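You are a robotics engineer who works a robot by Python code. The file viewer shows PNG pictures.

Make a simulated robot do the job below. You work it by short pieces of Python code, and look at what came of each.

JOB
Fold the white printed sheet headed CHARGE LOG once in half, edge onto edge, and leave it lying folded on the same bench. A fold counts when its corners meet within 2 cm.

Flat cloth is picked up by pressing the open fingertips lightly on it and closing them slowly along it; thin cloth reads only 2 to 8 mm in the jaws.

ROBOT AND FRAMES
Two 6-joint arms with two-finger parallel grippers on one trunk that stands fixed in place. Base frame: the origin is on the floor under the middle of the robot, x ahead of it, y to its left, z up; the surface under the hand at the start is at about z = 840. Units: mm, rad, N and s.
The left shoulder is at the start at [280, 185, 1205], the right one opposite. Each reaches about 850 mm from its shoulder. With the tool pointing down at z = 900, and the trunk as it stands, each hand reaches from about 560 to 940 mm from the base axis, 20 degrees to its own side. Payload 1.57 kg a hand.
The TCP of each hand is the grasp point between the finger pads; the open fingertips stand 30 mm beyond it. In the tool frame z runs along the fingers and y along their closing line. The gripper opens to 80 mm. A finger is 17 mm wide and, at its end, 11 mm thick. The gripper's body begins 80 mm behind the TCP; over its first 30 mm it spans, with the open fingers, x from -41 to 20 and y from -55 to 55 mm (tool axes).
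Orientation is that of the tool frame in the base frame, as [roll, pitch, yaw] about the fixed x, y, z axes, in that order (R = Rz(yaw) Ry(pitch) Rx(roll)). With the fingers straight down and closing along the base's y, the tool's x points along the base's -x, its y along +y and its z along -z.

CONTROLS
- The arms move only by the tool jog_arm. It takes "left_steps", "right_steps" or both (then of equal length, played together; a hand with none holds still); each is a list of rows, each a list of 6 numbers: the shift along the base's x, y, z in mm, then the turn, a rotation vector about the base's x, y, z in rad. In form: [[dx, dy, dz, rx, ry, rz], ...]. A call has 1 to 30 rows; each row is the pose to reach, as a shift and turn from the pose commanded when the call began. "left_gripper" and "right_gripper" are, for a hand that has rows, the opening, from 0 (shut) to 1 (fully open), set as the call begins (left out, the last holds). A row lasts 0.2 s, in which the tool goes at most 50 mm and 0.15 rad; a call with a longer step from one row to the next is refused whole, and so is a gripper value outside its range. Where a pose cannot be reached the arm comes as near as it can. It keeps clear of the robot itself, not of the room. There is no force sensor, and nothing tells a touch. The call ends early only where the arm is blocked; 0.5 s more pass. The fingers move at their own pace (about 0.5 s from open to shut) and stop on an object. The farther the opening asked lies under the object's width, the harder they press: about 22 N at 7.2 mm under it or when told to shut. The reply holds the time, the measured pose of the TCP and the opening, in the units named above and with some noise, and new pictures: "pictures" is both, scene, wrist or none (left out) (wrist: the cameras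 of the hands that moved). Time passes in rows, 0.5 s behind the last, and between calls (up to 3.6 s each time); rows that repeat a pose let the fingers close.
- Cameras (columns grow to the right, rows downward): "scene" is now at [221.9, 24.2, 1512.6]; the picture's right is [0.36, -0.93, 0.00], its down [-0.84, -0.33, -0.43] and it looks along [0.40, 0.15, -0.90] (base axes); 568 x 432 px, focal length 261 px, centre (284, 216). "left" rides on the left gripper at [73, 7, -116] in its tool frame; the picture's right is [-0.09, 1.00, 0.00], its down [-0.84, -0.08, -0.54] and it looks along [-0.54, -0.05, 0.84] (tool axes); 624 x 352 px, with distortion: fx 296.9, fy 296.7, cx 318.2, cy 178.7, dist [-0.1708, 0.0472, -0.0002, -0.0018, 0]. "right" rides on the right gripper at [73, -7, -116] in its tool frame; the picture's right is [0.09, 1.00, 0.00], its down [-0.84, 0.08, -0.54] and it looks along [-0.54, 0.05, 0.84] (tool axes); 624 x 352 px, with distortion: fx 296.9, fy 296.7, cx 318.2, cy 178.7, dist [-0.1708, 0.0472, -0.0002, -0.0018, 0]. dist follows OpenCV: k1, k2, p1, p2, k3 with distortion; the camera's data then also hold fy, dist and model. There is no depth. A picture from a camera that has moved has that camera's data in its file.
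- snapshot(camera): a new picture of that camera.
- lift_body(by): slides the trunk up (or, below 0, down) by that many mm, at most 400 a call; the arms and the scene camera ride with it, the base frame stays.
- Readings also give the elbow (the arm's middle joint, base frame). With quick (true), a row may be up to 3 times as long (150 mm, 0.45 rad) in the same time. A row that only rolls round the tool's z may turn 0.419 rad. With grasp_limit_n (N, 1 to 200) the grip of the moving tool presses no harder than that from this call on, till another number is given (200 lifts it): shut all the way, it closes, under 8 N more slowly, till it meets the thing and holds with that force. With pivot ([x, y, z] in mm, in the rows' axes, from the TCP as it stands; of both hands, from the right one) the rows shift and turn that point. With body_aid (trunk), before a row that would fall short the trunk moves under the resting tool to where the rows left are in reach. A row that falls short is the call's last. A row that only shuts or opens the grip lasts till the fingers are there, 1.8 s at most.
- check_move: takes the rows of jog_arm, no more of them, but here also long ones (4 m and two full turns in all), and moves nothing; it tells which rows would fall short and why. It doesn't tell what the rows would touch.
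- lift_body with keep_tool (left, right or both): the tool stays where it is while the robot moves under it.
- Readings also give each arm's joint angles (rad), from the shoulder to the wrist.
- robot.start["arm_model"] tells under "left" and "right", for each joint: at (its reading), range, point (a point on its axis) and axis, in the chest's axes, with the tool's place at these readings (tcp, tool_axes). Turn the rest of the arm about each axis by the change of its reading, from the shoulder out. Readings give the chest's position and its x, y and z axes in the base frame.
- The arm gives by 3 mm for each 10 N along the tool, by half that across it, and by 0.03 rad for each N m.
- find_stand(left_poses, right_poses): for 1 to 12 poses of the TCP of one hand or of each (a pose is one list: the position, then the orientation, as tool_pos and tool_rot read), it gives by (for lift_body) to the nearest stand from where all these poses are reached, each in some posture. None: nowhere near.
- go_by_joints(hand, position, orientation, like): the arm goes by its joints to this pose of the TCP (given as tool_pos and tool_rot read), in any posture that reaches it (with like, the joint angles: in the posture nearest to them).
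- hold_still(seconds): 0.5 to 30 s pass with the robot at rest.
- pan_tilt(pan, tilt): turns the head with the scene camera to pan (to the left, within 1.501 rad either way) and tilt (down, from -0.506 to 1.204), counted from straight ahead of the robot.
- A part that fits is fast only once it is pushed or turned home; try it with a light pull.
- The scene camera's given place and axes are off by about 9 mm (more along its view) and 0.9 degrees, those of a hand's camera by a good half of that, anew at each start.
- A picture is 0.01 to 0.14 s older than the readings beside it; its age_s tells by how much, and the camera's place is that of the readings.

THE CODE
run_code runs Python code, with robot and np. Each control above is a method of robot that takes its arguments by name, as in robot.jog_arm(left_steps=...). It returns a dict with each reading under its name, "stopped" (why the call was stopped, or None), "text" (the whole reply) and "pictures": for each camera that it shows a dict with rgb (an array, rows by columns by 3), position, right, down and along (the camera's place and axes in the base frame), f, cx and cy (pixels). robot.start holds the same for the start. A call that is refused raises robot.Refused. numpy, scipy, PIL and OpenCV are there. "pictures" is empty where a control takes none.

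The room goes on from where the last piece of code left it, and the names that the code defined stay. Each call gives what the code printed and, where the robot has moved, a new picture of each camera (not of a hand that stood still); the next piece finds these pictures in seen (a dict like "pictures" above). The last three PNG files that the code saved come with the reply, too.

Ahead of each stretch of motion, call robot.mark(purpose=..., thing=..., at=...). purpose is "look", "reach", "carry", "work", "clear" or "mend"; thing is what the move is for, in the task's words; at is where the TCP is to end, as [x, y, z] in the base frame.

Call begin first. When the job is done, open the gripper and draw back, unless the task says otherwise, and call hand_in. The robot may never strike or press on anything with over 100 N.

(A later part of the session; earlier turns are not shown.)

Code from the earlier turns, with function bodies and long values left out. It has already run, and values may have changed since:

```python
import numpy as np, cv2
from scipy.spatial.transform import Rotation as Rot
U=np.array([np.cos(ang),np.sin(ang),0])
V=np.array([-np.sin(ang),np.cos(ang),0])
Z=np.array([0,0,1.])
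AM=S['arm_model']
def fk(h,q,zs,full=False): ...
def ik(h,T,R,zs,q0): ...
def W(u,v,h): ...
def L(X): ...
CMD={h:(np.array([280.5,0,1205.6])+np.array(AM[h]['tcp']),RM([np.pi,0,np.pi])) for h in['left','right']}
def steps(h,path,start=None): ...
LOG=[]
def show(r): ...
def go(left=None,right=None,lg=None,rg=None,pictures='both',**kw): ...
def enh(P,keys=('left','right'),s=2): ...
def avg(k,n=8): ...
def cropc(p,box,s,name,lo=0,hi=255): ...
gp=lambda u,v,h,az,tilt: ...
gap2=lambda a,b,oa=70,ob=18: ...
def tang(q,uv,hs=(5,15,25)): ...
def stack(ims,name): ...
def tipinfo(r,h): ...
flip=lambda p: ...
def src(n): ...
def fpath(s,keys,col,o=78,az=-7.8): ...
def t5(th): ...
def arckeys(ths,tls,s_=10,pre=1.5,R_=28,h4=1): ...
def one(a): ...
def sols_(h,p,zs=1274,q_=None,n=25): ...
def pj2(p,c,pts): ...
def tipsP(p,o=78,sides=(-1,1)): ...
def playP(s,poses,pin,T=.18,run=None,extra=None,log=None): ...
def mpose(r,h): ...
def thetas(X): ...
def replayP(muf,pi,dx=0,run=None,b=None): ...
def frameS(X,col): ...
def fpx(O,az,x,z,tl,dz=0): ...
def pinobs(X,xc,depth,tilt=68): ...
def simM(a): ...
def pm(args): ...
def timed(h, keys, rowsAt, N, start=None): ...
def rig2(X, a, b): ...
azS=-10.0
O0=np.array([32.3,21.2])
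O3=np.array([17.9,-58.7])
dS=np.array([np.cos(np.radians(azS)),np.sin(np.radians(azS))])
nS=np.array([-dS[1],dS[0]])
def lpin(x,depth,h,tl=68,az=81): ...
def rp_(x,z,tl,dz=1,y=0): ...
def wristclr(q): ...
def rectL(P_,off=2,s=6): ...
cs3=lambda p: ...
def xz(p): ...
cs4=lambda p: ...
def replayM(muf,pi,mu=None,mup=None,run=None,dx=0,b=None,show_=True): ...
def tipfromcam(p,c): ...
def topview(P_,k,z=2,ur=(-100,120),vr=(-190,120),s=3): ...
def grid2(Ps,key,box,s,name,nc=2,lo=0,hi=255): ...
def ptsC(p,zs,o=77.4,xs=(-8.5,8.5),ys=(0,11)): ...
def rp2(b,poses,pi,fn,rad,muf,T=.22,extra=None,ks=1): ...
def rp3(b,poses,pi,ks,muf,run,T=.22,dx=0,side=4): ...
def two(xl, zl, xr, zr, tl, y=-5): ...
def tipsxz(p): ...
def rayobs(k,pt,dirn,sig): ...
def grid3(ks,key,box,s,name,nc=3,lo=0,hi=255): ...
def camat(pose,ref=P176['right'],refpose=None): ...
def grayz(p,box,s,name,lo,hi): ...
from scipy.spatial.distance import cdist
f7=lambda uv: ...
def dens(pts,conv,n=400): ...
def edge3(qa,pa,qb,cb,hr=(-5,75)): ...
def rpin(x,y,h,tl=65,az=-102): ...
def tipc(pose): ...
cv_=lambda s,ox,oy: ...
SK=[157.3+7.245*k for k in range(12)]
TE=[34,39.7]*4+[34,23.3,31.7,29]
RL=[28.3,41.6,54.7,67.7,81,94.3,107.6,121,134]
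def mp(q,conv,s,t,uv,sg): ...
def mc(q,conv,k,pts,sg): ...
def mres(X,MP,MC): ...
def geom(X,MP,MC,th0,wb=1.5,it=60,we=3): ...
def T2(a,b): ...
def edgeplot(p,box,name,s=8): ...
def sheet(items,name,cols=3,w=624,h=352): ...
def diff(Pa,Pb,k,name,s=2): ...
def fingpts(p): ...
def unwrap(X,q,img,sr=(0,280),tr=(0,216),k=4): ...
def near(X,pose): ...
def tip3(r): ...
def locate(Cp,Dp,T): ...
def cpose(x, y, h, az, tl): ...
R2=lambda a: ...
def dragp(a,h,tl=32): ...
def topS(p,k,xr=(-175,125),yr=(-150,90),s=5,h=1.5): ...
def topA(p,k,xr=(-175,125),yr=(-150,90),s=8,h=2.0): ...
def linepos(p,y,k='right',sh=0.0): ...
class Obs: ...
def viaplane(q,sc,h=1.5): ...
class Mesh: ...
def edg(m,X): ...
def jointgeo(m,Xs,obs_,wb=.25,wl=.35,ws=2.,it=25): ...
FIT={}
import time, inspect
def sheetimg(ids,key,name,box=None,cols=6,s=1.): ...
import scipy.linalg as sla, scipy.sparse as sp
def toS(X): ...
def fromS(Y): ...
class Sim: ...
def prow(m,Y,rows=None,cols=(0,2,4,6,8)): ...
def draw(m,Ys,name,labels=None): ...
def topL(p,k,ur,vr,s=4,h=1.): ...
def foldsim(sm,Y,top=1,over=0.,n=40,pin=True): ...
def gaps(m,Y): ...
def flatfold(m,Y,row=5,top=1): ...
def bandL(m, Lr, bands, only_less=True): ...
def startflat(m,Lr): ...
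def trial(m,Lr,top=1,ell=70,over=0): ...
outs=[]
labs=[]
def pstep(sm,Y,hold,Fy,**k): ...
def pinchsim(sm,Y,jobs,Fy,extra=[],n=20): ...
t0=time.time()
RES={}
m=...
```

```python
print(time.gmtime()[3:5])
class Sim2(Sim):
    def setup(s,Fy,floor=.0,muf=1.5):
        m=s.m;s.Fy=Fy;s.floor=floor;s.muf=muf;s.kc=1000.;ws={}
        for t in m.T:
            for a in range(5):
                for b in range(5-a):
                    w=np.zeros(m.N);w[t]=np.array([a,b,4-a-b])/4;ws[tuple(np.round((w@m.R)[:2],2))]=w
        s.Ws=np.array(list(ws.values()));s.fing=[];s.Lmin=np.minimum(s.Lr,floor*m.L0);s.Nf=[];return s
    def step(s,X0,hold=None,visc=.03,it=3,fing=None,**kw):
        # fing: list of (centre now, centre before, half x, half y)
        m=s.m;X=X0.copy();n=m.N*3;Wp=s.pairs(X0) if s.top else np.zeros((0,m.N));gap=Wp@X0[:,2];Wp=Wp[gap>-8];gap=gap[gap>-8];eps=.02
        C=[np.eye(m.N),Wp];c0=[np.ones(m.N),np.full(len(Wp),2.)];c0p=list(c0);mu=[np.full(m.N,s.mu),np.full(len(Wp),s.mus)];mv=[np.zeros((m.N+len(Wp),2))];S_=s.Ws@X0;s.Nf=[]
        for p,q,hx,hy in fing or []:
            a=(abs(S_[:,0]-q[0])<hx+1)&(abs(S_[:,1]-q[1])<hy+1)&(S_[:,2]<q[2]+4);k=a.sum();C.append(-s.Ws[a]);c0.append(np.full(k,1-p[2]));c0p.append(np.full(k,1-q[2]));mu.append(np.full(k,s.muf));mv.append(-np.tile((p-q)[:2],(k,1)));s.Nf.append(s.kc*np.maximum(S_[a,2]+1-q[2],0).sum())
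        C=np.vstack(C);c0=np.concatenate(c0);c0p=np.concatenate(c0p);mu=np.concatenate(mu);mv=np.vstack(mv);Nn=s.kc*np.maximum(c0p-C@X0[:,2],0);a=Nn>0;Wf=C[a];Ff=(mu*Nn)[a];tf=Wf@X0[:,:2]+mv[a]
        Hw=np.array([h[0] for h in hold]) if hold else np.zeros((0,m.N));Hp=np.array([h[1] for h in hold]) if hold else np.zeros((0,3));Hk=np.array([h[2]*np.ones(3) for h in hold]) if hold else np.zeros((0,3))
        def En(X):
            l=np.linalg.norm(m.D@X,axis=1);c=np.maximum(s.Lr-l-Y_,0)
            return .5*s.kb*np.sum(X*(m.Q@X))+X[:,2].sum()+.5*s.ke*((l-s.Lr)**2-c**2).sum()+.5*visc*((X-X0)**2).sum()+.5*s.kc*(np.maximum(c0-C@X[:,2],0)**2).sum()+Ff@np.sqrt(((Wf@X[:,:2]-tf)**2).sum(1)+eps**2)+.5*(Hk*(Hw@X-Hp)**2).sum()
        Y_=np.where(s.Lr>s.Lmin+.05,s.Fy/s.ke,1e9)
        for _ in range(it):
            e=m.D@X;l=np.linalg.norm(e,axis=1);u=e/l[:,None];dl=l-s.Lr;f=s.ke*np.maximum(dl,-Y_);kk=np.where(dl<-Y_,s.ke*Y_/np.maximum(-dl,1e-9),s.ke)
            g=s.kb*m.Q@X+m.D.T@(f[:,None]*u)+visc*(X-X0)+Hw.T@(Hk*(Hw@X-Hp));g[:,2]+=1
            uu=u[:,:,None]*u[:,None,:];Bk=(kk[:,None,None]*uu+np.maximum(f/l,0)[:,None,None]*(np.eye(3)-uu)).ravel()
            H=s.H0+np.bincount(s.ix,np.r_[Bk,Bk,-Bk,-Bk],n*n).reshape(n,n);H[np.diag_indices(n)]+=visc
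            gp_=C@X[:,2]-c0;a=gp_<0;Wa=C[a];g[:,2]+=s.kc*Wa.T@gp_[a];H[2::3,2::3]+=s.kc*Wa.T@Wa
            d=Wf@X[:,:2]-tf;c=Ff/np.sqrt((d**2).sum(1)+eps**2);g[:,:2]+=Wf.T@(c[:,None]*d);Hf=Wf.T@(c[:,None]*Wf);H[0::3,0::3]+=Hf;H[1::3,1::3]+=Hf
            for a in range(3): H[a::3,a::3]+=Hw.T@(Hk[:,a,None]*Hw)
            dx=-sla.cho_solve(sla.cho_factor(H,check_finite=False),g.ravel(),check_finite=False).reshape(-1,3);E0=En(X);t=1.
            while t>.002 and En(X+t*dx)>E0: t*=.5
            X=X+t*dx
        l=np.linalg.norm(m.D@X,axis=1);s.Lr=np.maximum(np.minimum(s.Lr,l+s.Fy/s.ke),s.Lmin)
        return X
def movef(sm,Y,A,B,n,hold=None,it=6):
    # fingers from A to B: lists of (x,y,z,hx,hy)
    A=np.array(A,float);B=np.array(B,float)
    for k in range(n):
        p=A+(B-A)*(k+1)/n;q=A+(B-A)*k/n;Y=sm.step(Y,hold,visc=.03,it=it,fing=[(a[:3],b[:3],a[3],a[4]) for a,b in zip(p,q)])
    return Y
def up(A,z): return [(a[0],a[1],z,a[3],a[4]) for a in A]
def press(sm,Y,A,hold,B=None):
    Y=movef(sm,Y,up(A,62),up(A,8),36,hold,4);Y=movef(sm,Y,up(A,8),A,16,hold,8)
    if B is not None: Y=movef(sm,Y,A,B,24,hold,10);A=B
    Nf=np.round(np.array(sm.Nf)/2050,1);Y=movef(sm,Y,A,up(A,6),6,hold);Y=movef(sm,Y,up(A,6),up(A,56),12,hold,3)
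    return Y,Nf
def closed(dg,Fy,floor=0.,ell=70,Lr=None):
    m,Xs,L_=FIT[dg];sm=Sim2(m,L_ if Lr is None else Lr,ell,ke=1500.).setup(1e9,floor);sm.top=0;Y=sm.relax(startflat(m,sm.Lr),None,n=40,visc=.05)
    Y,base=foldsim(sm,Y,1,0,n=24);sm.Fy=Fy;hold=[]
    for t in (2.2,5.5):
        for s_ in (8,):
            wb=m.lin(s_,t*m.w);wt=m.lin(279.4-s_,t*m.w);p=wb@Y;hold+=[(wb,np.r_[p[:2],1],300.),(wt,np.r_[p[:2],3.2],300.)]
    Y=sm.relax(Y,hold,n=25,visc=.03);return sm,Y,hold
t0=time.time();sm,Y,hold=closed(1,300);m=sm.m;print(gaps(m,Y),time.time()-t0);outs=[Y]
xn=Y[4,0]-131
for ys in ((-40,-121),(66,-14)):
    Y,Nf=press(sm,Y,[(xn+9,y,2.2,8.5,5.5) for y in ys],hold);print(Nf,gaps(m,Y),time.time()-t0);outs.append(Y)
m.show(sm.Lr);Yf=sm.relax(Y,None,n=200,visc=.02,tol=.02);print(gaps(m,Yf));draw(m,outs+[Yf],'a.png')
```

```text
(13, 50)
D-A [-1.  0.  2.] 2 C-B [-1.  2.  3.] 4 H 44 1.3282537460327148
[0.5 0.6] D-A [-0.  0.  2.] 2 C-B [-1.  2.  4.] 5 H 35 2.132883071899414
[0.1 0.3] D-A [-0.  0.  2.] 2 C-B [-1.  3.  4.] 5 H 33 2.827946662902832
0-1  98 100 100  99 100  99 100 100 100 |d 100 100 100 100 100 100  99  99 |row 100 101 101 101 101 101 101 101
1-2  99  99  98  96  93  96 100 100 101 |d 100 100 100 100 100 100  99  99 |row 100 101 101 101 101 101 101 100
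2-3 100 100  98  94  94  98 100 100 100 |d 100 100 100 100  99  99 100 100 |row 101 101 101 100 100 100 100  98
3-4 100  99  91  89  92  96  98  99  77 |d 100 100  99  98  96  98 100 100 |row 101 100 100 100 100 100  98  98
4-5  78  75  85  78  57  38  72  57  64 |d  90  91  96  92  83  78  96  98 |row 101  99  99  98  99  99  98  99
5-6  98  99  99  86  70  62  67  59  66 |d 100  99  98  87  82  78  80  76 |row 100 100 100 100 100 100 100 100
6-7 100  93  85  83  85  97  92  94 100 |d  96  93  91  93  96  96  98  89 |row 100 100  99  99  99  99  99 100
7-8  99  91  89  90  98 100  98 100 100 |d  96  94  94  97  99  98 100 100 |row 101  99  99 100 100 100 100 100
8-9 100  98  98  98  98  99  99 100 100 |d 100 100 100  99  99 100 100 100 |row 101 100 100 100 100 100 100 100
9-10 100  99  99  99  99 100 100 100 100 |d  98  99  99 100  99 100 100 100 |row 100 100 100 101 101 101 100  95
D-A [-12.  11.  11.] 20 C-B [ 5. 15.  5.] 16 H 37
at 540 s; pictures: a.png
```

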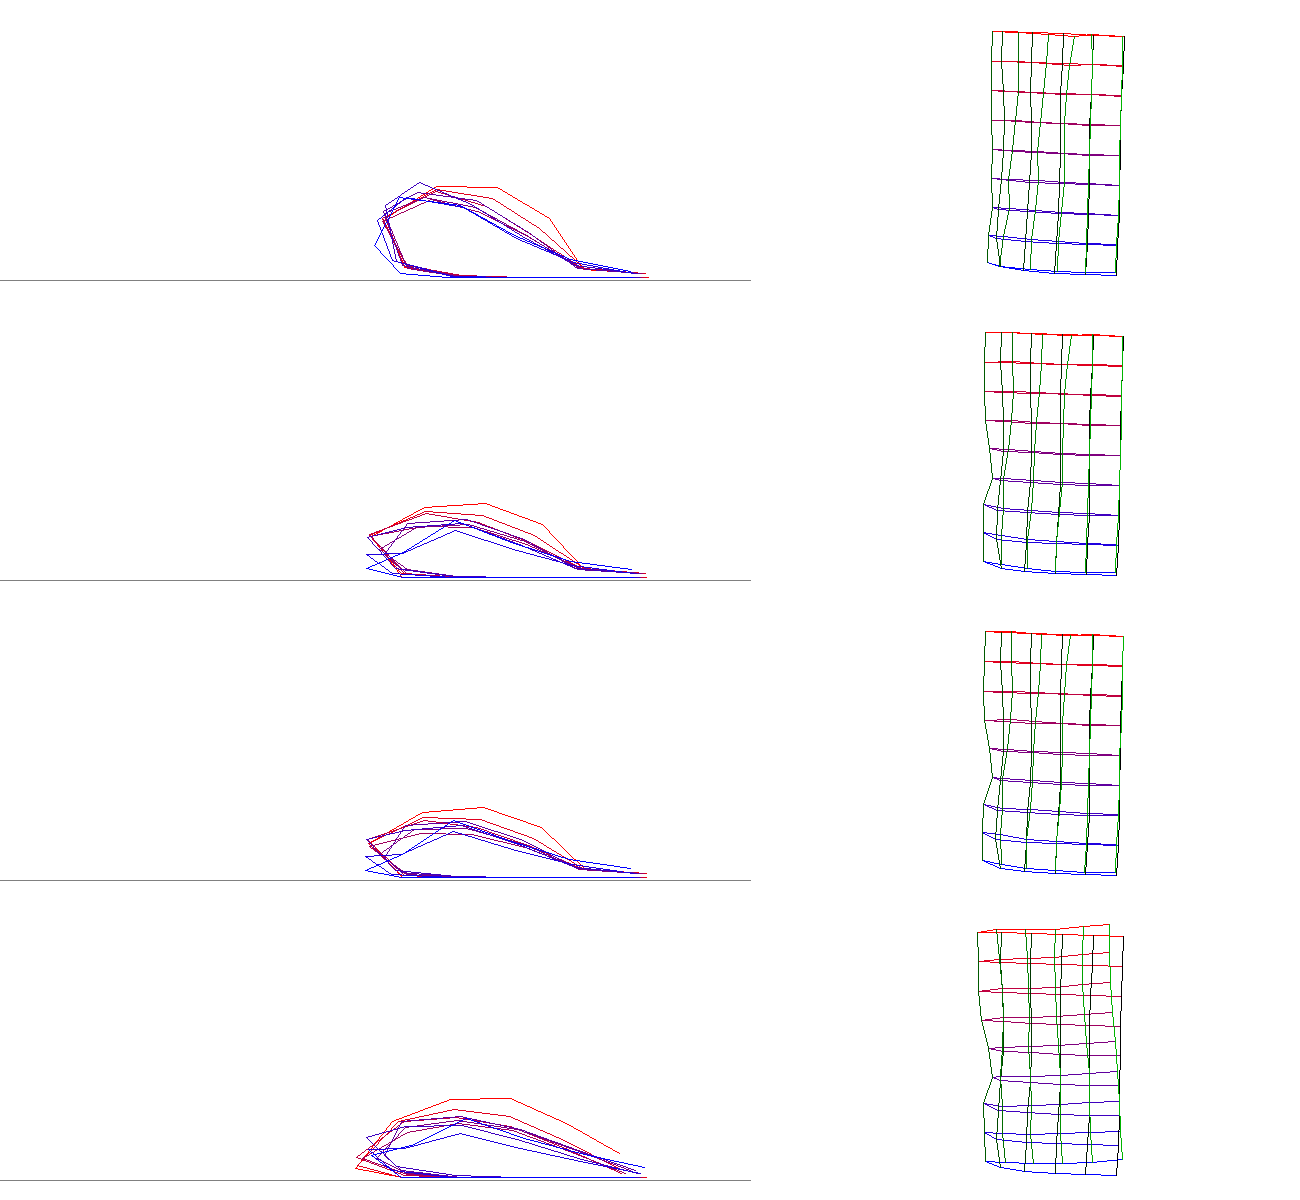

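```python
import copy
def gsum(m,Y):
    G=Y.reshape(m.ni,m.nj,3);return '%3.0f/%3.0f H%2.0f'%(np.linalg.norm(G[-1,0]-G[0,0]),np.linalg.norm(G[-1,-1]-G[0,-1]),Y[:,2].max())
def free(sm,Y):
    s2=copy.copy(sm);s2.Lr=sm.Lr.copy();return s2.relax(Y,None,n=160,visc=.02,tol=.02)
def colxy(sm,Y,c,row=4):
    return sm.m.lin(row*sm.m.l,min(c,7.999)*sm.m.w)@Y
def procA(sm,Y,hold,zf=1.6):
    for cs in ((4.5,7.5),(.5,3.5),(2.5,5.5),(1.5,6.5)):
        A=[(colxy(sm,Y,c,0)[0]-109-12,colxy(sm,Y,c)[1],zf,8.5,5.5) for c in cs];Y,Nf=press(sm,Y,A,hold)
    return Y
def procP(sm,Y,hold,cols=(4,6,7.7,2,.3),to=14,zf=1.6):
    for c in cols:
        x4=colxy(sm,Y,c,0)[0]-109;y=colxy(sm,Y,c)[1];g=24-to
        A=[(x4+g/2-22,y,zf,5.5,8.5),(x4+g/2,y,zf,5.5,8.5)];B=[(A[0][0]+g,)+A[0][1:],A[1]]
        Y,Nf=press(sm,Y,A,hold,B)
    return Y
t0=time.time()
for dg in (0,1):
    for Fy,fl in ((100,0),(100,.5),(1000,0)):
        sm,Y,hold=closed(dg,Fy,fl);o=[gsum(sm.m,free(sm,Y))]
        Y=procA(sm,Y,hold);o.append(gsum(sm.m,free(sm,Y)))
        Y=procP(sm,Y,hold);o.append(gsum(sm.m,free(sm,Y)));print(dg,Fy,fl,' | '.join(o),round(time.time()-t0))
sm.m.show(sm.Lr)
```

```text
0 100 0  25/ 46 H47 |   2/  5 H22 |   3/  5 H 4 13
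0 100 0.5  25/ 46 H47 |   3/  6 H20 |   3/  6 H 6 26
0 1000 0  23/ 42 H47 |  23/ 23 H48 |  30/ 27 H49 43
1 100 0 113/ 57 H56 |   2/  5 H16 |   7/  4 H18 57
1 100 0.5 113/ 57 H56 |   2/  5 H18 |   3/  4 H15 69
1 1000 0 114/ 55 H57 |  18/ 19 H35 |  14/ 15 H37 83
0-1  98 100 100  99 100  99 100 100 100 |d 100 100 100 100 100 100  99  99 |row 100 101 101 101 101 101 101 101
1-2  99  99  98  96  93  96 100 100 101 |d 100 100 100 100 100 100  99  99 |row 100 101 101 101 101 101 101 100
2-3 100 100  98  94  94  98 100 100 100 |d 100 100 100 100  99  99 100 100 |row 101 101 101 100 100 100 100  98
3-4 100  99  91  89  92  96  98  99  77 |d 100 100  99  98  96  98 100 101 |row 101 100 100 100 100 100  98  98
4-5  85  80  82  84  66  46  65  67  64 |d  90  93  96  95  87  81  95  99 |row 101  99  99  99  99  92  98  99
5-6  98  99  99  86  70  58  67  59  43 |d 100  99  98  89  84  78  90  79 |row 100 100 100 100 100  91 100 100
6-7 100  93  85  83  85  97  92  94 100 |d  96  93  91  93  96  96  98  98 |row 100 100  99  99  99  99  99 100
7-8  99  91  89  90  98 100  98 100 100 |d  96  94  94  97  99  98 100 100 |row 101  99  99 100 100 100 100 100
8-9 100  98  98  98  98  99  99 100 100 |d 100 100 100  99  99 100 100 100 |row 101 100 100 100 100 100 100 100
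9-10 100  99  99  99  99 100 100 100 100 |d  98  99  99 100  99 100 100 100 |row 100 100 100 101 101 101 100  95
at 540 s; pictures: none, as the robot has not moved
```

```python
def closed(dg,Fy,floor=0.,ell=70,Lr=None,ke=8000.,kc=8000.,over=0):
    m,Xs,L_=FIT[dg];sm=Sim2(m,L_ if Lr is None else Lr,ell,ke=1500.).setup(1e9,floor);sm.top=0;Y=sm.relax(startflat(m,sm.Lr),None,n=40,visc=.05)
    Y,base=foldsim(sm,Y,1,over,n=24);hold=[]
    for t in (2.2,5.5):
        wb=m.lin(8,t*m.w);wt=m.lin(279.4-8,t*m.w);p=wb@Y;hold+=[(wb,np.r_[p[:2],1],3000.),(wt,np.r_[p[0]+over,p[1],3.2],3000.)]
    Y=sm.relax(Y,hold,n=15,visc=.03);sm.ke=ke;sm.kc=kc;Y=sm.relax(Y,hold,n=15,visc=.03);sm.Fy=Fy;return sm,Y,hold
def free(sm,Y):
    s2=copy.copy(sm);s2.Lr=sm.Lr.copy();s2.ke=3000.;s2.kc=1000.;s2.Fy=1e9;return s2.relax(Y,None,n=160,visc=.02,tol=.02)
def press(sm,Y,A,hold,B=None):
    Y=movef(sm,Y,up(A,56),up(A,8),32,hold,7);Y=movef(sm,Y,up(A,8),A,16,hold,10)
    if B is not None: Y=movef(sm,Y,A,B,24,hold,12);A=B
    Nf=np.round(np.array(sm.Nf)/2050,1);sm.log=getattr(sm,'log',[])+[tuple(Nf)];sm.Yp=Y;Y=movef(sm,Y,A,up(A,6),6,hold);Y=movef(sm,Y,up(A,6),up(A,56),12,hold,4)
    return Y,Nf
t0=time.time();KEEP={}
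for dg in (0,1):
    for Fy,fl in ((500,0),(2000,0)):
        sm,Y,hold=closed(dg,Fy,fl);o=[]
        Y=procA(sm,Y,hold,1.4);o.append(gsum(sm.m,free(sm,Y)))
        Y=procP(sm,Y,hold,zf=1.4);o.append(gsum(sm.m,free(sm,Y)));print(dg,Fy,fl,' | '.join(o),round(time.time()-t0),[tuple(map(float,a)) for a in sm.log]);KEEP[dg,Fy]=(sm,Y,hold)
        f=sm.Lr/sm.m.L0;print([[int(100*f[sm.m.eid[(sm.m.I(i,j),sm.m.I(i+1,j))]]) for j in range(9)] for i in (4,5)])
```

```text
0 500 0   4/  6 H19 |   2/  4 H13 15 [(3.4, 3.5), (8.6, 5.7), (6.4, 5.4), (5.8, 6.4), (5.1, 13.2), (3.6, 14.4), (6.4, 11.8), (4.7, 11.2), (7.0, 13.2)]
[[47, 75, 70, 72, 27, 40, 12, 18, 19], [63, 97, 89, 82, 32, 47, 23, 31, 22]]
0 2000 0  19/ 16 H51 |  20/ 19 H47 33 [(3.3, 3.1), (5.5, 7.0), (6.0, 5.1), (5.7, 2.8), (4.4, 9.1), (3.7, 14.5), (7.7, 5.7), (4.6, 12.0), (6.9, 10.5)]
[[80, 77, 77, 82, 66, 58, 48, 71, 75], [95, 98, 95, 85, 59, 48, 55, 48, 53]]
1 500 0  10/  5 H26 |   3/  3 H24 47 [(3.1, 6.0), (1.7, 4.2), (6.1, 5.4), (5.9, 7.9), (1.8, 11.8), (6.1, 9.9), (6.1, 10.8), (4.7, 9.2), (4.0, 7.9)]
[[44, 77, 74, 77, 40, 30, 28, 33, 37], [59, 95, 88, 86, 63, 42, 31, 33, 26]]
1 2000 0  11/  7 H35 |   8/  5 H26 61 [(4.9, 6.9), (8.6, 4.8), (5.7, 5.9), (5.4, 7.8), (4.4, 12.1), (6.1, 10.8), (5.2, 10.2), (4.2, 9.3), (3.2, 7.2)]
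[[83, 80, 82, 78, 58, 48, 65, 68, 60], [96, 98, 98, 86, 64, 50, 66, 59, 47]]
at 540 s; pictures: none, as the robot has not moved
```

```python
def Bs(x,y,h): q=O3+dS*x+nS*y;return W(q[0],q[1],h)
EX=Bs(1,0,0)-Bs(0,0,0);EY=Bs(0,1,0)-Bs(0,0,0);EZ=np.array([0,0,1.]);BS=np.array([EX,EY,EZ])
print(Bs(0,0,0),EX,EY,Bs(100,-120,10),Bs(-100,-120,80),O3,dS,nS,O0)
print(len(LOG));r=LOG[-1];print({k:v for k,v in r.items() if k not in('pictures','text')})
for n,r in enumerate(LOG[:14]):
    R=Rot.from_euler('xyz',r['right_tool_rot']).as_matrix();print(n,np.round(xz(L(np.array(r['right_tool_pos'])))),'z',np.round(BS@R[:,2],2),'y',np.round(BS@R[:,1],2),r.get('right_opening'),r.get('right_gripper'))
```

```text
[598.91 116.04 840.3 ] [0.84 0.55 0.  ] [-0.55  0.84  0.  ] [748.27  70.32 850.3 ] [580.87 -39.12 920.3 ] [ 17.9 -58.7] [ 0.98 -0.17] [0.17 0.98] [32.3 21.2]
162
{'stopped': None, 'time': 539.7, 'left_tool_pos': [583.3, 199.6, 860.1], 'left_tool_rot': [3.129, -1.197, -0.967], 'left_opening': 1.0, 'left_joint angles': [0.789, 1.602, 0.0, 1.874, 1.511, 1.154, -0.354], 'left_elbow': [511.3, 417.9, 1231.5], 'right_tool_pos': [617.6, 35.0, 870.2], 'right_tool_rot': [3.136, -0.671, 2.148], 'right_opening': 40.2, 'right_joint angles': [-0.243, 1.318, 0.0, 1.602, 1.012, 0.766, 0.298], 'right_elbow': [599.2, -104.8, 1319.9], "right joints allow a turn about the tool's z of": [2.618, -3.316], 'trunk travel left (down, up)': [-869.0, 121.0], 'chest position': [279.4, -0.1, 1273.7], 'chest axes': [[1.0, 0.0001, 0.0003], [-0.0001, 1.0, 0.0], [-0.0003, 0.0, 1.0]], 'head pan, tilt': [0.37, 1.131]}
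0 [-218.   -6.   68.] z [ 0.33  0.68 -0.65] y [0.81 0.14 0.56] 80.0 None
1 [-220.   -6.   68.] z [ 0.33  0.68 -0.65] y [0.81 0.14 0.56] 80.0 None
2 [-220.   -6.   68.] z [ 0.33  0.68 -0.65] y [0.81 0.14 0.56] 80.0 None
3 [-220.   -6.   68.] z [ 0.33  0.68 -0.65] y [0.81 0.14 0.56] 80.0 None
4 [-204.   16.   46.] z [ 0.44  0.7  -0.56] y [0.7  0.12 0.71] 80.0 None
5 [-214.   13.   49.] z [ 0.44  0.7  -0.56] y [0.7  0.13 0.71] 23.2 None
6 [-43.  46.  56.] z [-0.64  0.51 -0.58] y [ 0.72  0.13 -0.68] 1.6 None
7 [-43.  46.  56.] z [-0.63  0.51 -0.58] y [ 0.72  0.12 -0.68] 1.6 None
8 [-28.  50.  30.] z [-0.64  0.49 -0.59] y [ 0.74  0.18 -0.65] 1.6 None
9 [-26.  52.  30.] z [-0.64  0.48 -0.6 ] y [ 0.74  0.18 -0.65] 1.6 None
10 [-26.  51.  30.] z [-0.67  0.43 -0.6 ] y [ 0.73  0.24 -0.64] 1.6 None
11 [-26.  51.  30.] z [-0.67  0.43 -0.6 ] y [ 0.73  0.24 -0.64] 1.6 None
12 [-25.  51.  31.] z [-0.67  0.43 -0.6 ] y [ 0.73  0.24 -0.64] 1.6 None
13 [-25.  51.  30.] z [-0.67  0.43 -0.6 ] y [ 0.73  0.24 -0.64] 1.6 None
at 540 s; pictures: none, as the robot has not moved
```

```python
import types
SB=np.array([EX,EY,EZ])
print(U,V,Z,AM['right']['range'])
```

```text
[0.73 0.68 0.  ] [-0.68  0.73  0.  ] [0. 0. 1.] [[-1.95477, 1.95477], [-0.31416, 2.70526], [0.0, 0.0], [0.03491, 2.56563], [-2.86234, 2.86234], [-2.00713, 2.00713], [-3.00197, 3.00197]]
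at 540 s; pictures: none, as the robot has not moved
```

```python
BS=np.array([U,V,Z]).T
for h,p in (('right',cpose(-30,-66,-2.6,-100,38)),('left',lpin(33,27,5.7))): print(h,np.abs(p[0]-CMD[h][0]).max(),np.abs(p[1]-CMD[h][1]).max())
import dis
use={}
for n in ('cpose','lpin','rpin','timed','go','steps','two','rp_','xz','topS','tiph','tip3','fingpts','armgap','follow','gp','lyaw','Rl','tcp','ik','fk','W','L','rows','show','avg','corr','proj','ray','tri','T2','T3','rl','cams','f2','s9','cs4','edge3','linepos','RM'):
    f=globals().get(n)
    if f is None: print('missing',n);continue
    def gl(co):
        s={i.argval for i in dis.get_instructions(co) if i.opname=='LOAD_GLOBAL'}
        for c in co.co_consts:
            if isinstance(c,types.CodeType): s|=gl(c)
        return s
    for g_ in gl(f.__code__):
        if g_ in globals() and not callable(globals()[g_]) and not isinstance(globals()[g_],types.ModuleType): use.setdefault(g_,[]).append(n)
print(use)
print(RL,SK,TE)
```

```text
right 0.0 0.0
left 0.002650080845796765 2.220446049250313e-16
{'O3': ['cpose', 'rpin', 'two', 'rp_', 'xz', 'topS'], 'dS': ['cpose', 'lpin', 'rpin', 'two', 'rp_', 'xz', 'topS'], 'nS': ['cpose', 'lpin', 'rpin', 'two', 'rp_', 'xz', 'topS'], 'O0': ['lpin'], 'CMD': ['timed', 'go', 'steps', 'rows', 'show'], 'robot': ['go', 'avg'], 'LOG': ['go'], 'azS': ['rp_'], 'CC': ['topS', 'cams'], 'BS': ['lyaw', 'Rl', 'show'], 'Z': ['Rl', 'W', 'rows'], 'AM': ['ik', 'fk'], 'ctr': ['W', 'L'], 'ZT': ['W', 'L'], 'U': ['W', 'L'], 'V': ['W', 'L']}
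[28.3, 41.6, 54.7, 67.7, 81, 94.3, 107.6, 121, 134] [157.3, 164.54500000000002, 171.79000000000002, 179.03500000000003, 186.28, 193.525, 200.77, 208.01500000000001, 215.26000000000002, 222.505, 229.75, 236.995] [34, 39.7, 34, 39.7, 34, 39.7, 34, 39.7, 34, 23.3, 31.7, 29]
at 540 s; pictures: none, as the robot has not moved
```

```python
def clampH(m,Y,t0,over=0,z=12.,yaw=0,kb_=3000.,two_=False):
    hold=[];pb=m.lin(14,t0)@Y
    for ds in (-7,7):
        for dt in (0,25):
            hold.append((m.lin(279.4-14-ds,t0+dt),np.array([pb[0]+over-ds+dt*yaw,pb[1]-dt,z]),300.))
    hold.append((m.lin(14,t0),np.r_[pb[:2],1],kb_))
    if two_: w=m.lin(14,t0+25);hold.append((w,np.r_[(w@Y)[:2],1],kb_))
    return hold
t0=time.time();outs=[];labs=[]
for dg in (0,1):
    sm,Y,hold=closed(dg,2000);m=sm.m;h2=clampH(m,Y,180);sm.ke=3000;sm.kc=1000;sm.Fy=1e9
    pl=m.lin(78,24);Y1=sm.relax(Y,h2+[(pl,np.r_[(pl@Y)[:2],1],3000.)],n=120,visc=.02);Y2=sm.relax(Y1,h2,n=150,visc=.02);print(dg,gaps(m,Y1),'|',gaps(m,Y2));outs+=[Y1,Y2]
draw(m,outs,'a.png')
```

```text
0 D-A [-8. -1.  2.] 8 C-B [-0.  2. 10.] 10 H 62 | D-A [-8. -1.  2.] 8 C-B [-1.  1. 10.] 10 H 58
1 D-A [ 7. -3. 17.] 19 C-B [ 1.  2. 10.] 10 H 60 | D-A [ 7. -3. 18.] 20 C-B [ 1.  1. 10.] 10 H 59
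at 540 s; pictures: a.png
```

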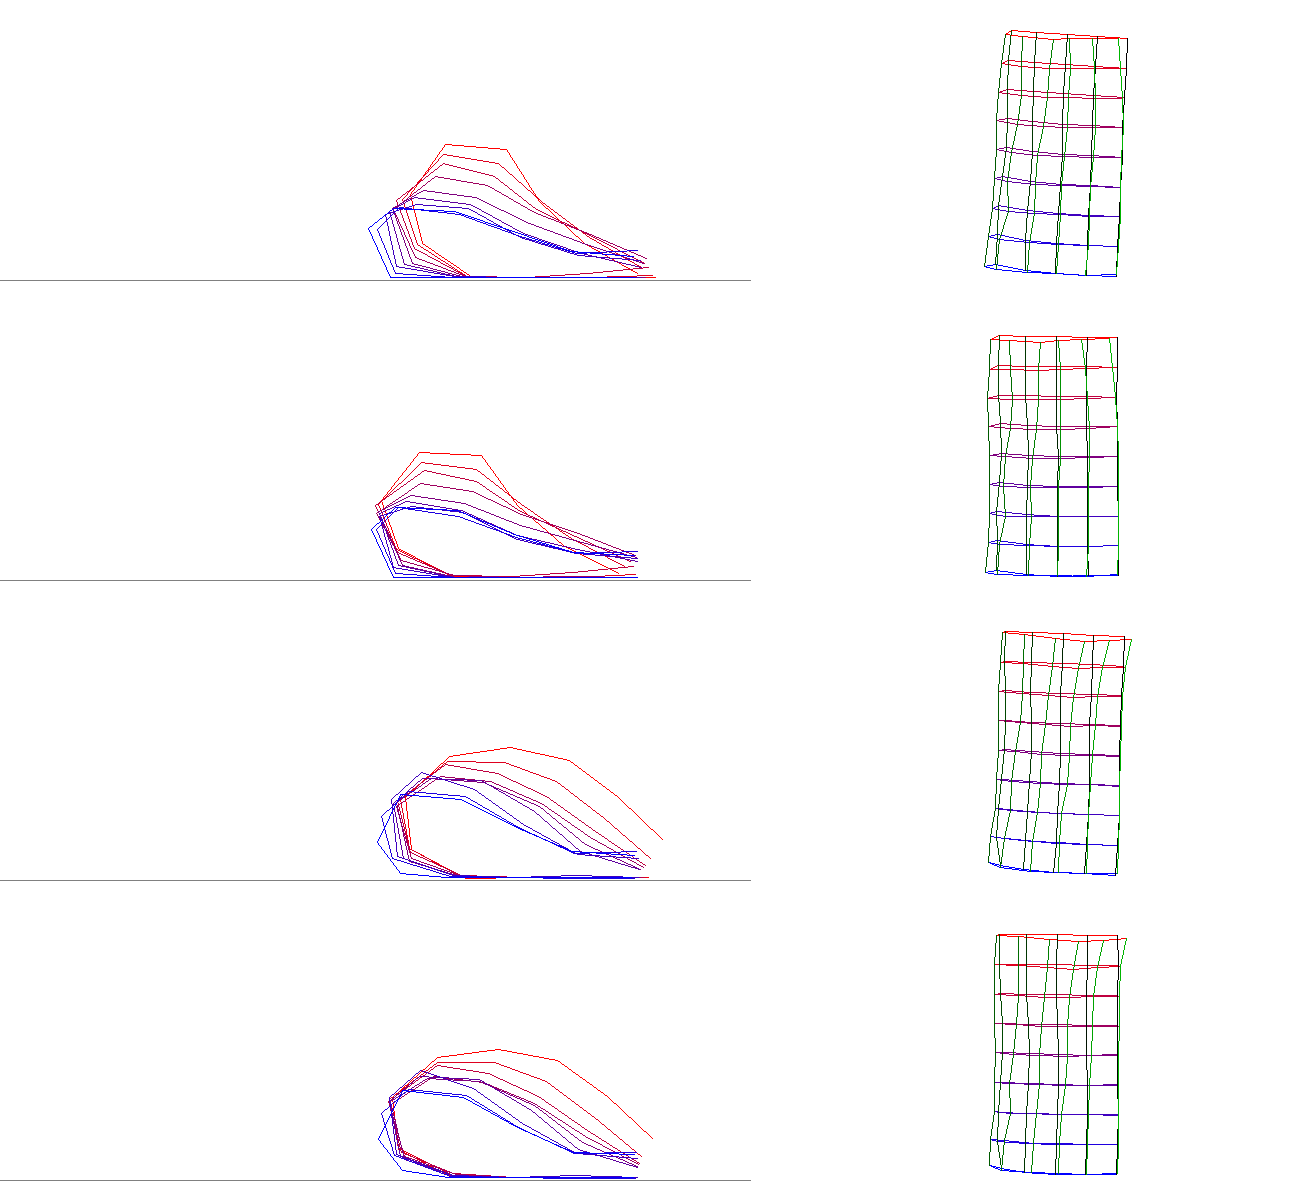

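```python
def clampstart(dg,Fy,over,floor=0,ell=70,Lr=None):
    sm,Y,hold=closed(dg,Fy,floor,ell,Lr);m=sm.m;h2=clampH(m,Y,180,over);sm.ke=3000;sm.kc=1000;sm.Fy=1e9
    Y=sm.relax(Y,h2,n=80,visc=.02);sm.ke=sm.kc=8000.;Y=sm.relax(Y,h2,n=10,visc=.02);sm.Fy=Fy;return sm,Y,h2
def bands(sm,ii=(4,5)):
    f=sm.Lr/sm.m.L0;return [' '.join('%2d'%min(99,100*f[sm.m.eid[(sm.m.I(i,j),sm.m.I(i+1,j))]]) for j in range(9)) for i in ii]
def procB(sm,Y,hold,pairs,dx=121,zf=1.4):
    for cs in pairs:
        A=[(colxy(sm,Y,c,0)[0]-dx,colxy(sm,Y,c)[1],zf,8.5,5.5) for c in cs];Y,Nf=press(sm,Y,A,hold)
    return Y
def gxy(m,Y):
    G=Y.reshape(m.ni,m.nj,3);a=G[-1,0]-G[0,0];b=G[-1,-1]-G[0,-1];return '(%3.0f %3.0f %2.0f)%3.0f (%3.0f %3.0f %2.0f)%3.0f H%2.0f'%(*a,np.linalg.norm(a),*b,np.linalg.norm(b),Y[:,2].max())
t0=time.time()
for dg in (0,1):
    for Fy in (500,2500):
        for over in (0,8):
            sm,Y,h2=clampstart(dg,Fy,over);Y=procB(sm,Y,h2,((7.7,4.4),(6.6,3.3),(5.5,2.2),(4.4,1.1),(3.5,.2)));print(dg,Fy,over,gxy(sm.m,free(sm,Y)),bands(sm),round(time.time()-t0))
```

```text
0 500 0 ( -5  -2  2)  6 ( -7   1  5)  8 H29 ['83 78 81 85 68 65 54 72 83', '99 97 98 83 53 48 55 51 53'] 8
0 500 8 (  5  -5  3)  8 (  6  -2  6)  9 H36 ['81 72 62 36 32 23 70 25 27', '99 97 91 67 58 48 55 51 53'] 18
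0 2500 0 ( -6  -6 13) 15 (-14  -2  0) 14 H43 ['83 78 83 86 91 79 71 78 87', '99 98 98 78 59 48 55 47 53'] 28
0 2500 8 (  8  -2  5)  9 ( 14   1  0) 14 H41 ['82 75 69 30 39 35 81 26 39', '99 98 98 82 59 48 55 51 53'] 37
1 500 0 ( -0   1  7)  7 (  0   4  9) 10 H29 ['84 80 76 66 33 50 58 48 64', '97 98 98 86 47 54 66 59 74'] 46
1 500 8 (-97  31 49)113 (-21  50  6) 54 H57 ['84 80 85 87 97 92 92 71 64', '98 98 98 86 70 63 66 59 89'] 56
1 2500 0 ( -5   3 10) 11 ( -3   6  8) 10 H32 ['84 80 85 86 71 77 79 66 64', '98 98 98 86 61 62 66 59 68'] 64
1 2500 8 (-96  31 48)112 (-20  50  9) 55 H56 ['84 80 85 87 97 92 92 71 64', '98 98 98 86 70 63 66 59 89'] 74
at 540 s; pictures: none, as the robot has not moved
```

```python
def side(x,y,h,roll,dip=12.,yaw=0.):
    # right hand from the right side; (x,y,h) is the middle of the fingertips' end; roll 0: camera up, 90: camera to the far side; dip: fingers point down by this
    z=np.array([0,1.,0]);xx=np.array([0,0,1.]);R=np.array([xx,np.cross(z,xx),z]).T
    R=Rot.from_euler('z',-yaw,degrees=True).as_matrix()@Rot.from_euler('x',-dip,degrees=True).as_matrix()@Rot.from_euler('y',roll,degrees=True).as_matrix()@R
    R=SB.T@R;return (Bs(x,y,h)-30*R[:,2],R)
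qr=np.array(LOG[-1]['right_joint angles']);ql=np.array(LOG[-1]['left_joint angles'])
for zs in (1273.7,1200,1130):
    print(zs)
    for nm,p in (('pre',side(-90,-150,84,-60,10)),('grip',side(-90,-100,78,-60,10)),('mid',side(-10,-100,115,10,10)),('end',side(97,-100,12,90,13)),('end-50',side(47,-100,12,90,13)),('end-90',side(7,-100,12,90,13)),('endyaw',side(97,-100,12,90,13,10)),('out',side(97,-160,20,90,13)),('out-90',side(7,-160,20,90,13))):
        q,e=ik('right',*p,zs,qr);print('  ',nm,np.round(q,2),round(e,1))
```

```text
1273.7
   pre [ 0.18  1.61  0.    1.14  0.8   1.67 -0.77] 0.0
   grip [ 0.1   1.58  0.    1.3   0.88  1.56 -0.85] 0.0
   mid [-0.    1.58  0.    1.05  0.98  1.68  0.6 ] 0.0
   end [-0.09  2.01  0.    0.23  1.1   1.61  2.37] 48.6
   end-50 [-0.06  2.04  0.    0.23  1.06  1.71  2.32] 23.8
   end-90 [-0.02  2.08  0.    0.23  1.02  1.79  2.28] 4.6
   endyaw [-0.07  2.04  0.    0.23  1.19  1.57  2.38] 25.8
   out [-0.    1.97  0.    0.23  1.05  1.64  2.36] 63.4
   out-90 [0.08 2.03 0.   0.23 0.96 1.81 2.27] 20.9
1200
   pre [ 0.18  1.38  0.    1.38  0.8   1.66 -0.77] 0.0
   grip [ 0.1   1.36  0.    1.53  0.88  1.56 -0.85] 0.0
   mid [-0.    1.35  0.    1.28  0.98  1.68  0.6 ] 0.0
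   end [-0.1   1.91  0.    0.23  1.12  1.74  2.45] 25.0
   end-50 [-0.06  1.87  0.    0.41  1.05  1.79  2.32] 0.0
   end-90 [-0.03  1.67  0.    0.88  0.98  1.67  2.07] 0.0
   endyaw [-0.08  1.95  0.    0.23  1.2   1.7   2.47] 0.8
   out [-0.    1.88  0.    0.23  1.07  1.77  2.45] 41.2
   out-90 [0.07 1.8  0.   0.52 0.94 1.85 2.22] 0.0
1130
   pre [ 0.18  1.19  0.    1.53  0.8   1.69 -0.74] 0.0
   grip [ 0.1   1.16  0.    1.68  0.88  1.59 -0.81] 0.0
   mid [-0.    1.17  0.    1.41  0.99  1.71  0.65] 0.0
   end [-0.1   1.82  0.    0.23  1.14  1.85  2.54] 6.3
   end-50 [-0.06  1.54  0.    0.87  1.03  1.72  2.2 ] 0.0
   end-90 [-0.03  1.44  0.    1.14  0.98  1.65  2.04] 0.0
   endyaw [-0.08  1.56  0.    0.83  1.18  1.62  2.27] 0.0
   out [-0.01  1.79  0.    0.23  1.1   1.87  2.54] 23.9
   out-90 [0.07 1.51 0.   0.91 0.92 1.79 2.14] 0.0
at 540 s; pictures: none, as the robot has not moved
```

```python
show(LOG[-1])
def lpress(x,y,h,tl=3.,az=-10,lean=0.):
    # left hand, open fingers side by side along the fold; (x,y,h) middle between the two fingertip faces
    R=gp(0,0,0,az,tl)[1];R=Rot.from_rotvec(EX*np.radians(lean)).as_matrix()@R;return (Bs(x,y,h)-30*R[:,2],R)
for zs in (1203,):
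    pr=side(7,-100,12,90,13,5);q2,e=ik('right',*pr,zs,qr);print('right',np.round(q2,2),e)
    def ag(q1,q2):
        A=fk('left',np.array(q1),zs,True)[2];B=fk('right',np.array(q2),zs,True)[2];d=lambda P_:np.concatenate([np.linspace(a,b,15) for a,b in zip(P_[1:],P_[2:])]);return cdist(d(A),d(B)).min()
    for nm,p in (('pin',lpin(-57,27,5.7)),('out',lpin(-65,-36,38,58,78)),('nR',lpress(-105,-84,2)),('nL',lpress(-105,30,2)),('nRup',lpress(-100,-84,70)),('nLup',lpress(-100,30,70)),('nR170',lpress(-105,-84,2,3,170)),('nL170',lpress(-105,30,2,3,170)),('nR15',lpress(-105,-84,2,15)),('nL15',lpress(-105,30,2,15))):
        q,e=ik('left',*p,zs,ql);print('  ',nm,np.round(q,2),round(e,1),'gap',round(gap2(p,pr,80,0)),round(ag(q,q2)),np.round(p[0]))
```

```text
t 539.7 stopped None chest [279.4, -0.1, 1273.7]
left tip [ 59.15 -14.64   8.85] err [-0.35 -0.46  2.86] rot err mrad [-9.34  6.16 -4.35] open 1.0 q [0.789, 1.602, 0.0, 1.874, 1.511, 1.154, -0.354]
right tip [ -20.48 -112.26    6.4 ] err [ 1.23 -0.51  3.63] rot err mrad [ 6.89 -5.68 -5.25] open 40.2 q [-0.243, 1.318, 0.0, 1.602, 1.012, 0.766, 0.298]
right [-0.    1.63  0.    1.02  1.04  1.59  2.01] 3.2532372641209933e-12
   pin [ 0.9   1.5   0.    2.31  1.59  1.09 -0.73] 0.0 gap 145 370 [508. 151. 857.]
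   out [ 1.1   1.23  0.    2.47  1.43  0.81 -0.66] 0.0 gap 205 370 [469. 198. 894.]
   nR [-0.58  0.89  0.    2.14  0.36  0.14  0.81] 0.0 gap 58 183 [558. -11. 872.]
   nL [-0.39  0.86  0.    2.49  2.86  0.19 -1.9 ] 1.9 gap 115 270 [496.  85. 872.]
   nRup [-0.57  0.68  0.    2.19  0.16  0.3   0.99] 0.0 gap 69 182 [562.  -8. 940.]
   nLup [-0.38  0.59  0.    2.55  1.    0.05 -0.04] 0.0 gap 125 278 [500.  87. 940.]
   nR170 [-0.66  0.88  0.    2.18  2.47 -0.08  1.9 ] 0.0 gap 75 168 [556. -13. 872.]
   nL170 [-0.4   0.85  0.    2.5   2.86  0.2   1.25] 22.5 gap 118 268 [493.  83. 872.]
   nR15 [-0.45  0.93  0.    2.04  0.65  0.38  0.4 ] 0.0 gap 53 211 [563.  -7. 871.]
   nL15 [-0.24  0.89  0.    2.37  1.28  0.2  -0.47] 0.0 gap 109 302 [501.  88. 871.]
at 540 s; pictures: none, as the robot has not moved
```

```python
FR0=(O3.copy(),dS.copy(),nS.copy(),azS,O0.copy())
def setframe(rho,du,dv):
    global O3,dS,nS,azS,O0,EX,EY,SB
    o3,d,n,a,o0=FR0;Bc=o3+d*108+n*-137;c,s=np.cos(np.radians(rho)),np.sin(np.radians(rho));M=np.array([[c,-s],[s,c]]);f=lambda p:Bc+M@(p-Bc)+[du,dv]
    O3,O0,dS,nS,azS=f(o3),f(o0),M@d,M@n,a+rho;EX=Bs(1,0,0)-Bs(0,0,0);EY=Bs(0,1,0)-Bs(0,0,0);SB=np.array([EX,EY,EZ])
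for rho,du,zs in ((-15,-70,1273.7),(-20,-70,1273.7),(-25,-70,1273.7),(-20,-90,1273.7),(-25,-90,1273.7),(-15,-70,1220),(-20,-50,1220),(-20,-70,1220)):
    setframe(rho,du,3);o=[]
    for p in (side(-90,-150,84,-60,10),side(97,-100,12,90,13),side(97,-160,25,90,13)):
        q,e=ik('right',*p,zs,qr);o.append('%.2f %.2f e%.0f'%(q[3],q[5],e))
    for p in (lpress(-15,-84,2,6,azS),lpress(-15,30,2,6,azS),lpress(-10,30,70,6,azS)):
        q,e=ik('left',*p,zs,ql);o.append('L %.2f %.2f %.2f e%.0f'%(q[3],q[4],q[5],e))
    print(rho,du,zs,' | '.join(o))
setframe(0,0,0)
```

```text
-15 -70 1273.7 1.72 1.35 e0 | 0.69 1.55 e0 | 0.51 1.66 e0 | L 1.99 0.58 0.13 e0 | L 2.22 2.68 0.11 e0 | L 2.32 0.86 0.06 e0
-20 -70 1273.7 1.81 1.31 e0 | 0.86 1.47 e0 | 0.79 1.55 e0 | L 2.00 0.51 0.13 e0 | L 2.19 2.58 0.06 e0 | L 2.28 0.40 0.09 e0
-25 -70 1273.7 1.90 1.28 e0 | 1.00 1.42 e0 | 0.97 1.48 e0 | L 2.00 0.43 0.13 e0 | L 2.15 2.00 0.02 e0 | L 2.24 0.17 0.12 e0
-20 -90 1273.7 1.84 1.28 e0 | 0.97 1.46 e0 | 0.89 1.54 e0 | L 2.03 0.68 0.11 e0 | L 2.23 2.77 0.11 e0 | L 2.33 0.83 0.05 e0
-25 -90 1273.7 1.93 1.25 e0 | 1.08 1.41 e0 | 1.05 1.47 e0 | L 2.03 0.59 0.10 e0 | L 2.19 2.71 0.06 e0 | L 2.29 0.32 0.08 e0
-15 -70 1220 1.87 1.36 e0 | 1.01 1.51 e0 | 0.90 1.60 e0 | L 2.08 0.37 0.20 e0 | L 2.32 1.69 0.05 e0 | L 2.37 0.26 0.18 e0
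-20 -50 1220 1.94 1.33 e0 | 1.04 1.46 e0 | 0.98 1.53 e0 | L 2.05 0.26 0.23 e0 | L 2.23 0.35 0.08 e0 | L 2.29 0.12 0.25 e0
-20 -70 1220 1.97 1.31 e0 | 1.13 1.45 e0 | 1.07 1.52 e0 | L 2.09 0.32 0.20 e0 | L 2.28 0.79 0.05 e0 | L 2.34 0.16 0.21 e0
at 540 s; pictures: none, as the robot has not moved
```

```python
N=13;pl=[];pr=[]
for k in range(1,N+1):
    a=np.clip((k-1)/(N-2),0,1);a=a*a*(3-2*a);b=min(k/2,1);setframe(-20*a,-70*a,3*a)
    pl.append(lpin(33,27,5.7+.8*b,68,81-20*a));pr.append(cpose(-30,-66,-2.6+1.3*b,-100-20*a,38))
print(steps('left',pl),steps('right',pr),azS)
robot.mark(purpose='mend',thing='CHARGE LOG sheet: slide it within reach to fold it again',at=[float(v) for v in pr[-1][0]])
r=go(left=pl,right=pr,pictures=None)
P198={k:avg(k,8) for k in ('scene','left','right')};cropc(P198['scene'],(235,160,375,275),8,'scene.png');enh(P198)
```

```text
(np.float64(1.553831134234222), 0.04746875952080756) (np.float64(7.349179806244216), 0.04746875952080785) -30.0
t 542.8 stopped None chest [279.6, -0.2, 1273.7]
left tip [58.43 -9.21  8.75] err [-1.27 -0.13  1.96] rot err mrad [-5.11 11.88 -5.65] open 1.0 q [0.716, 1.583, 0.0, 1.627, 1.119, 1.166, -0.058]
right tip [-48.89 -74.13   5.67] err [ 0.97 -1.01  1.63] rot err mrad [ -0.31 -12.14  -3.13] open 40.5 q [-0.278, 1.264, 0.0, 1.988, 1.766, 0.684, -0.188]
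at 543 s; pictures: scene, right, left, scene.png, left.png, right.png
```

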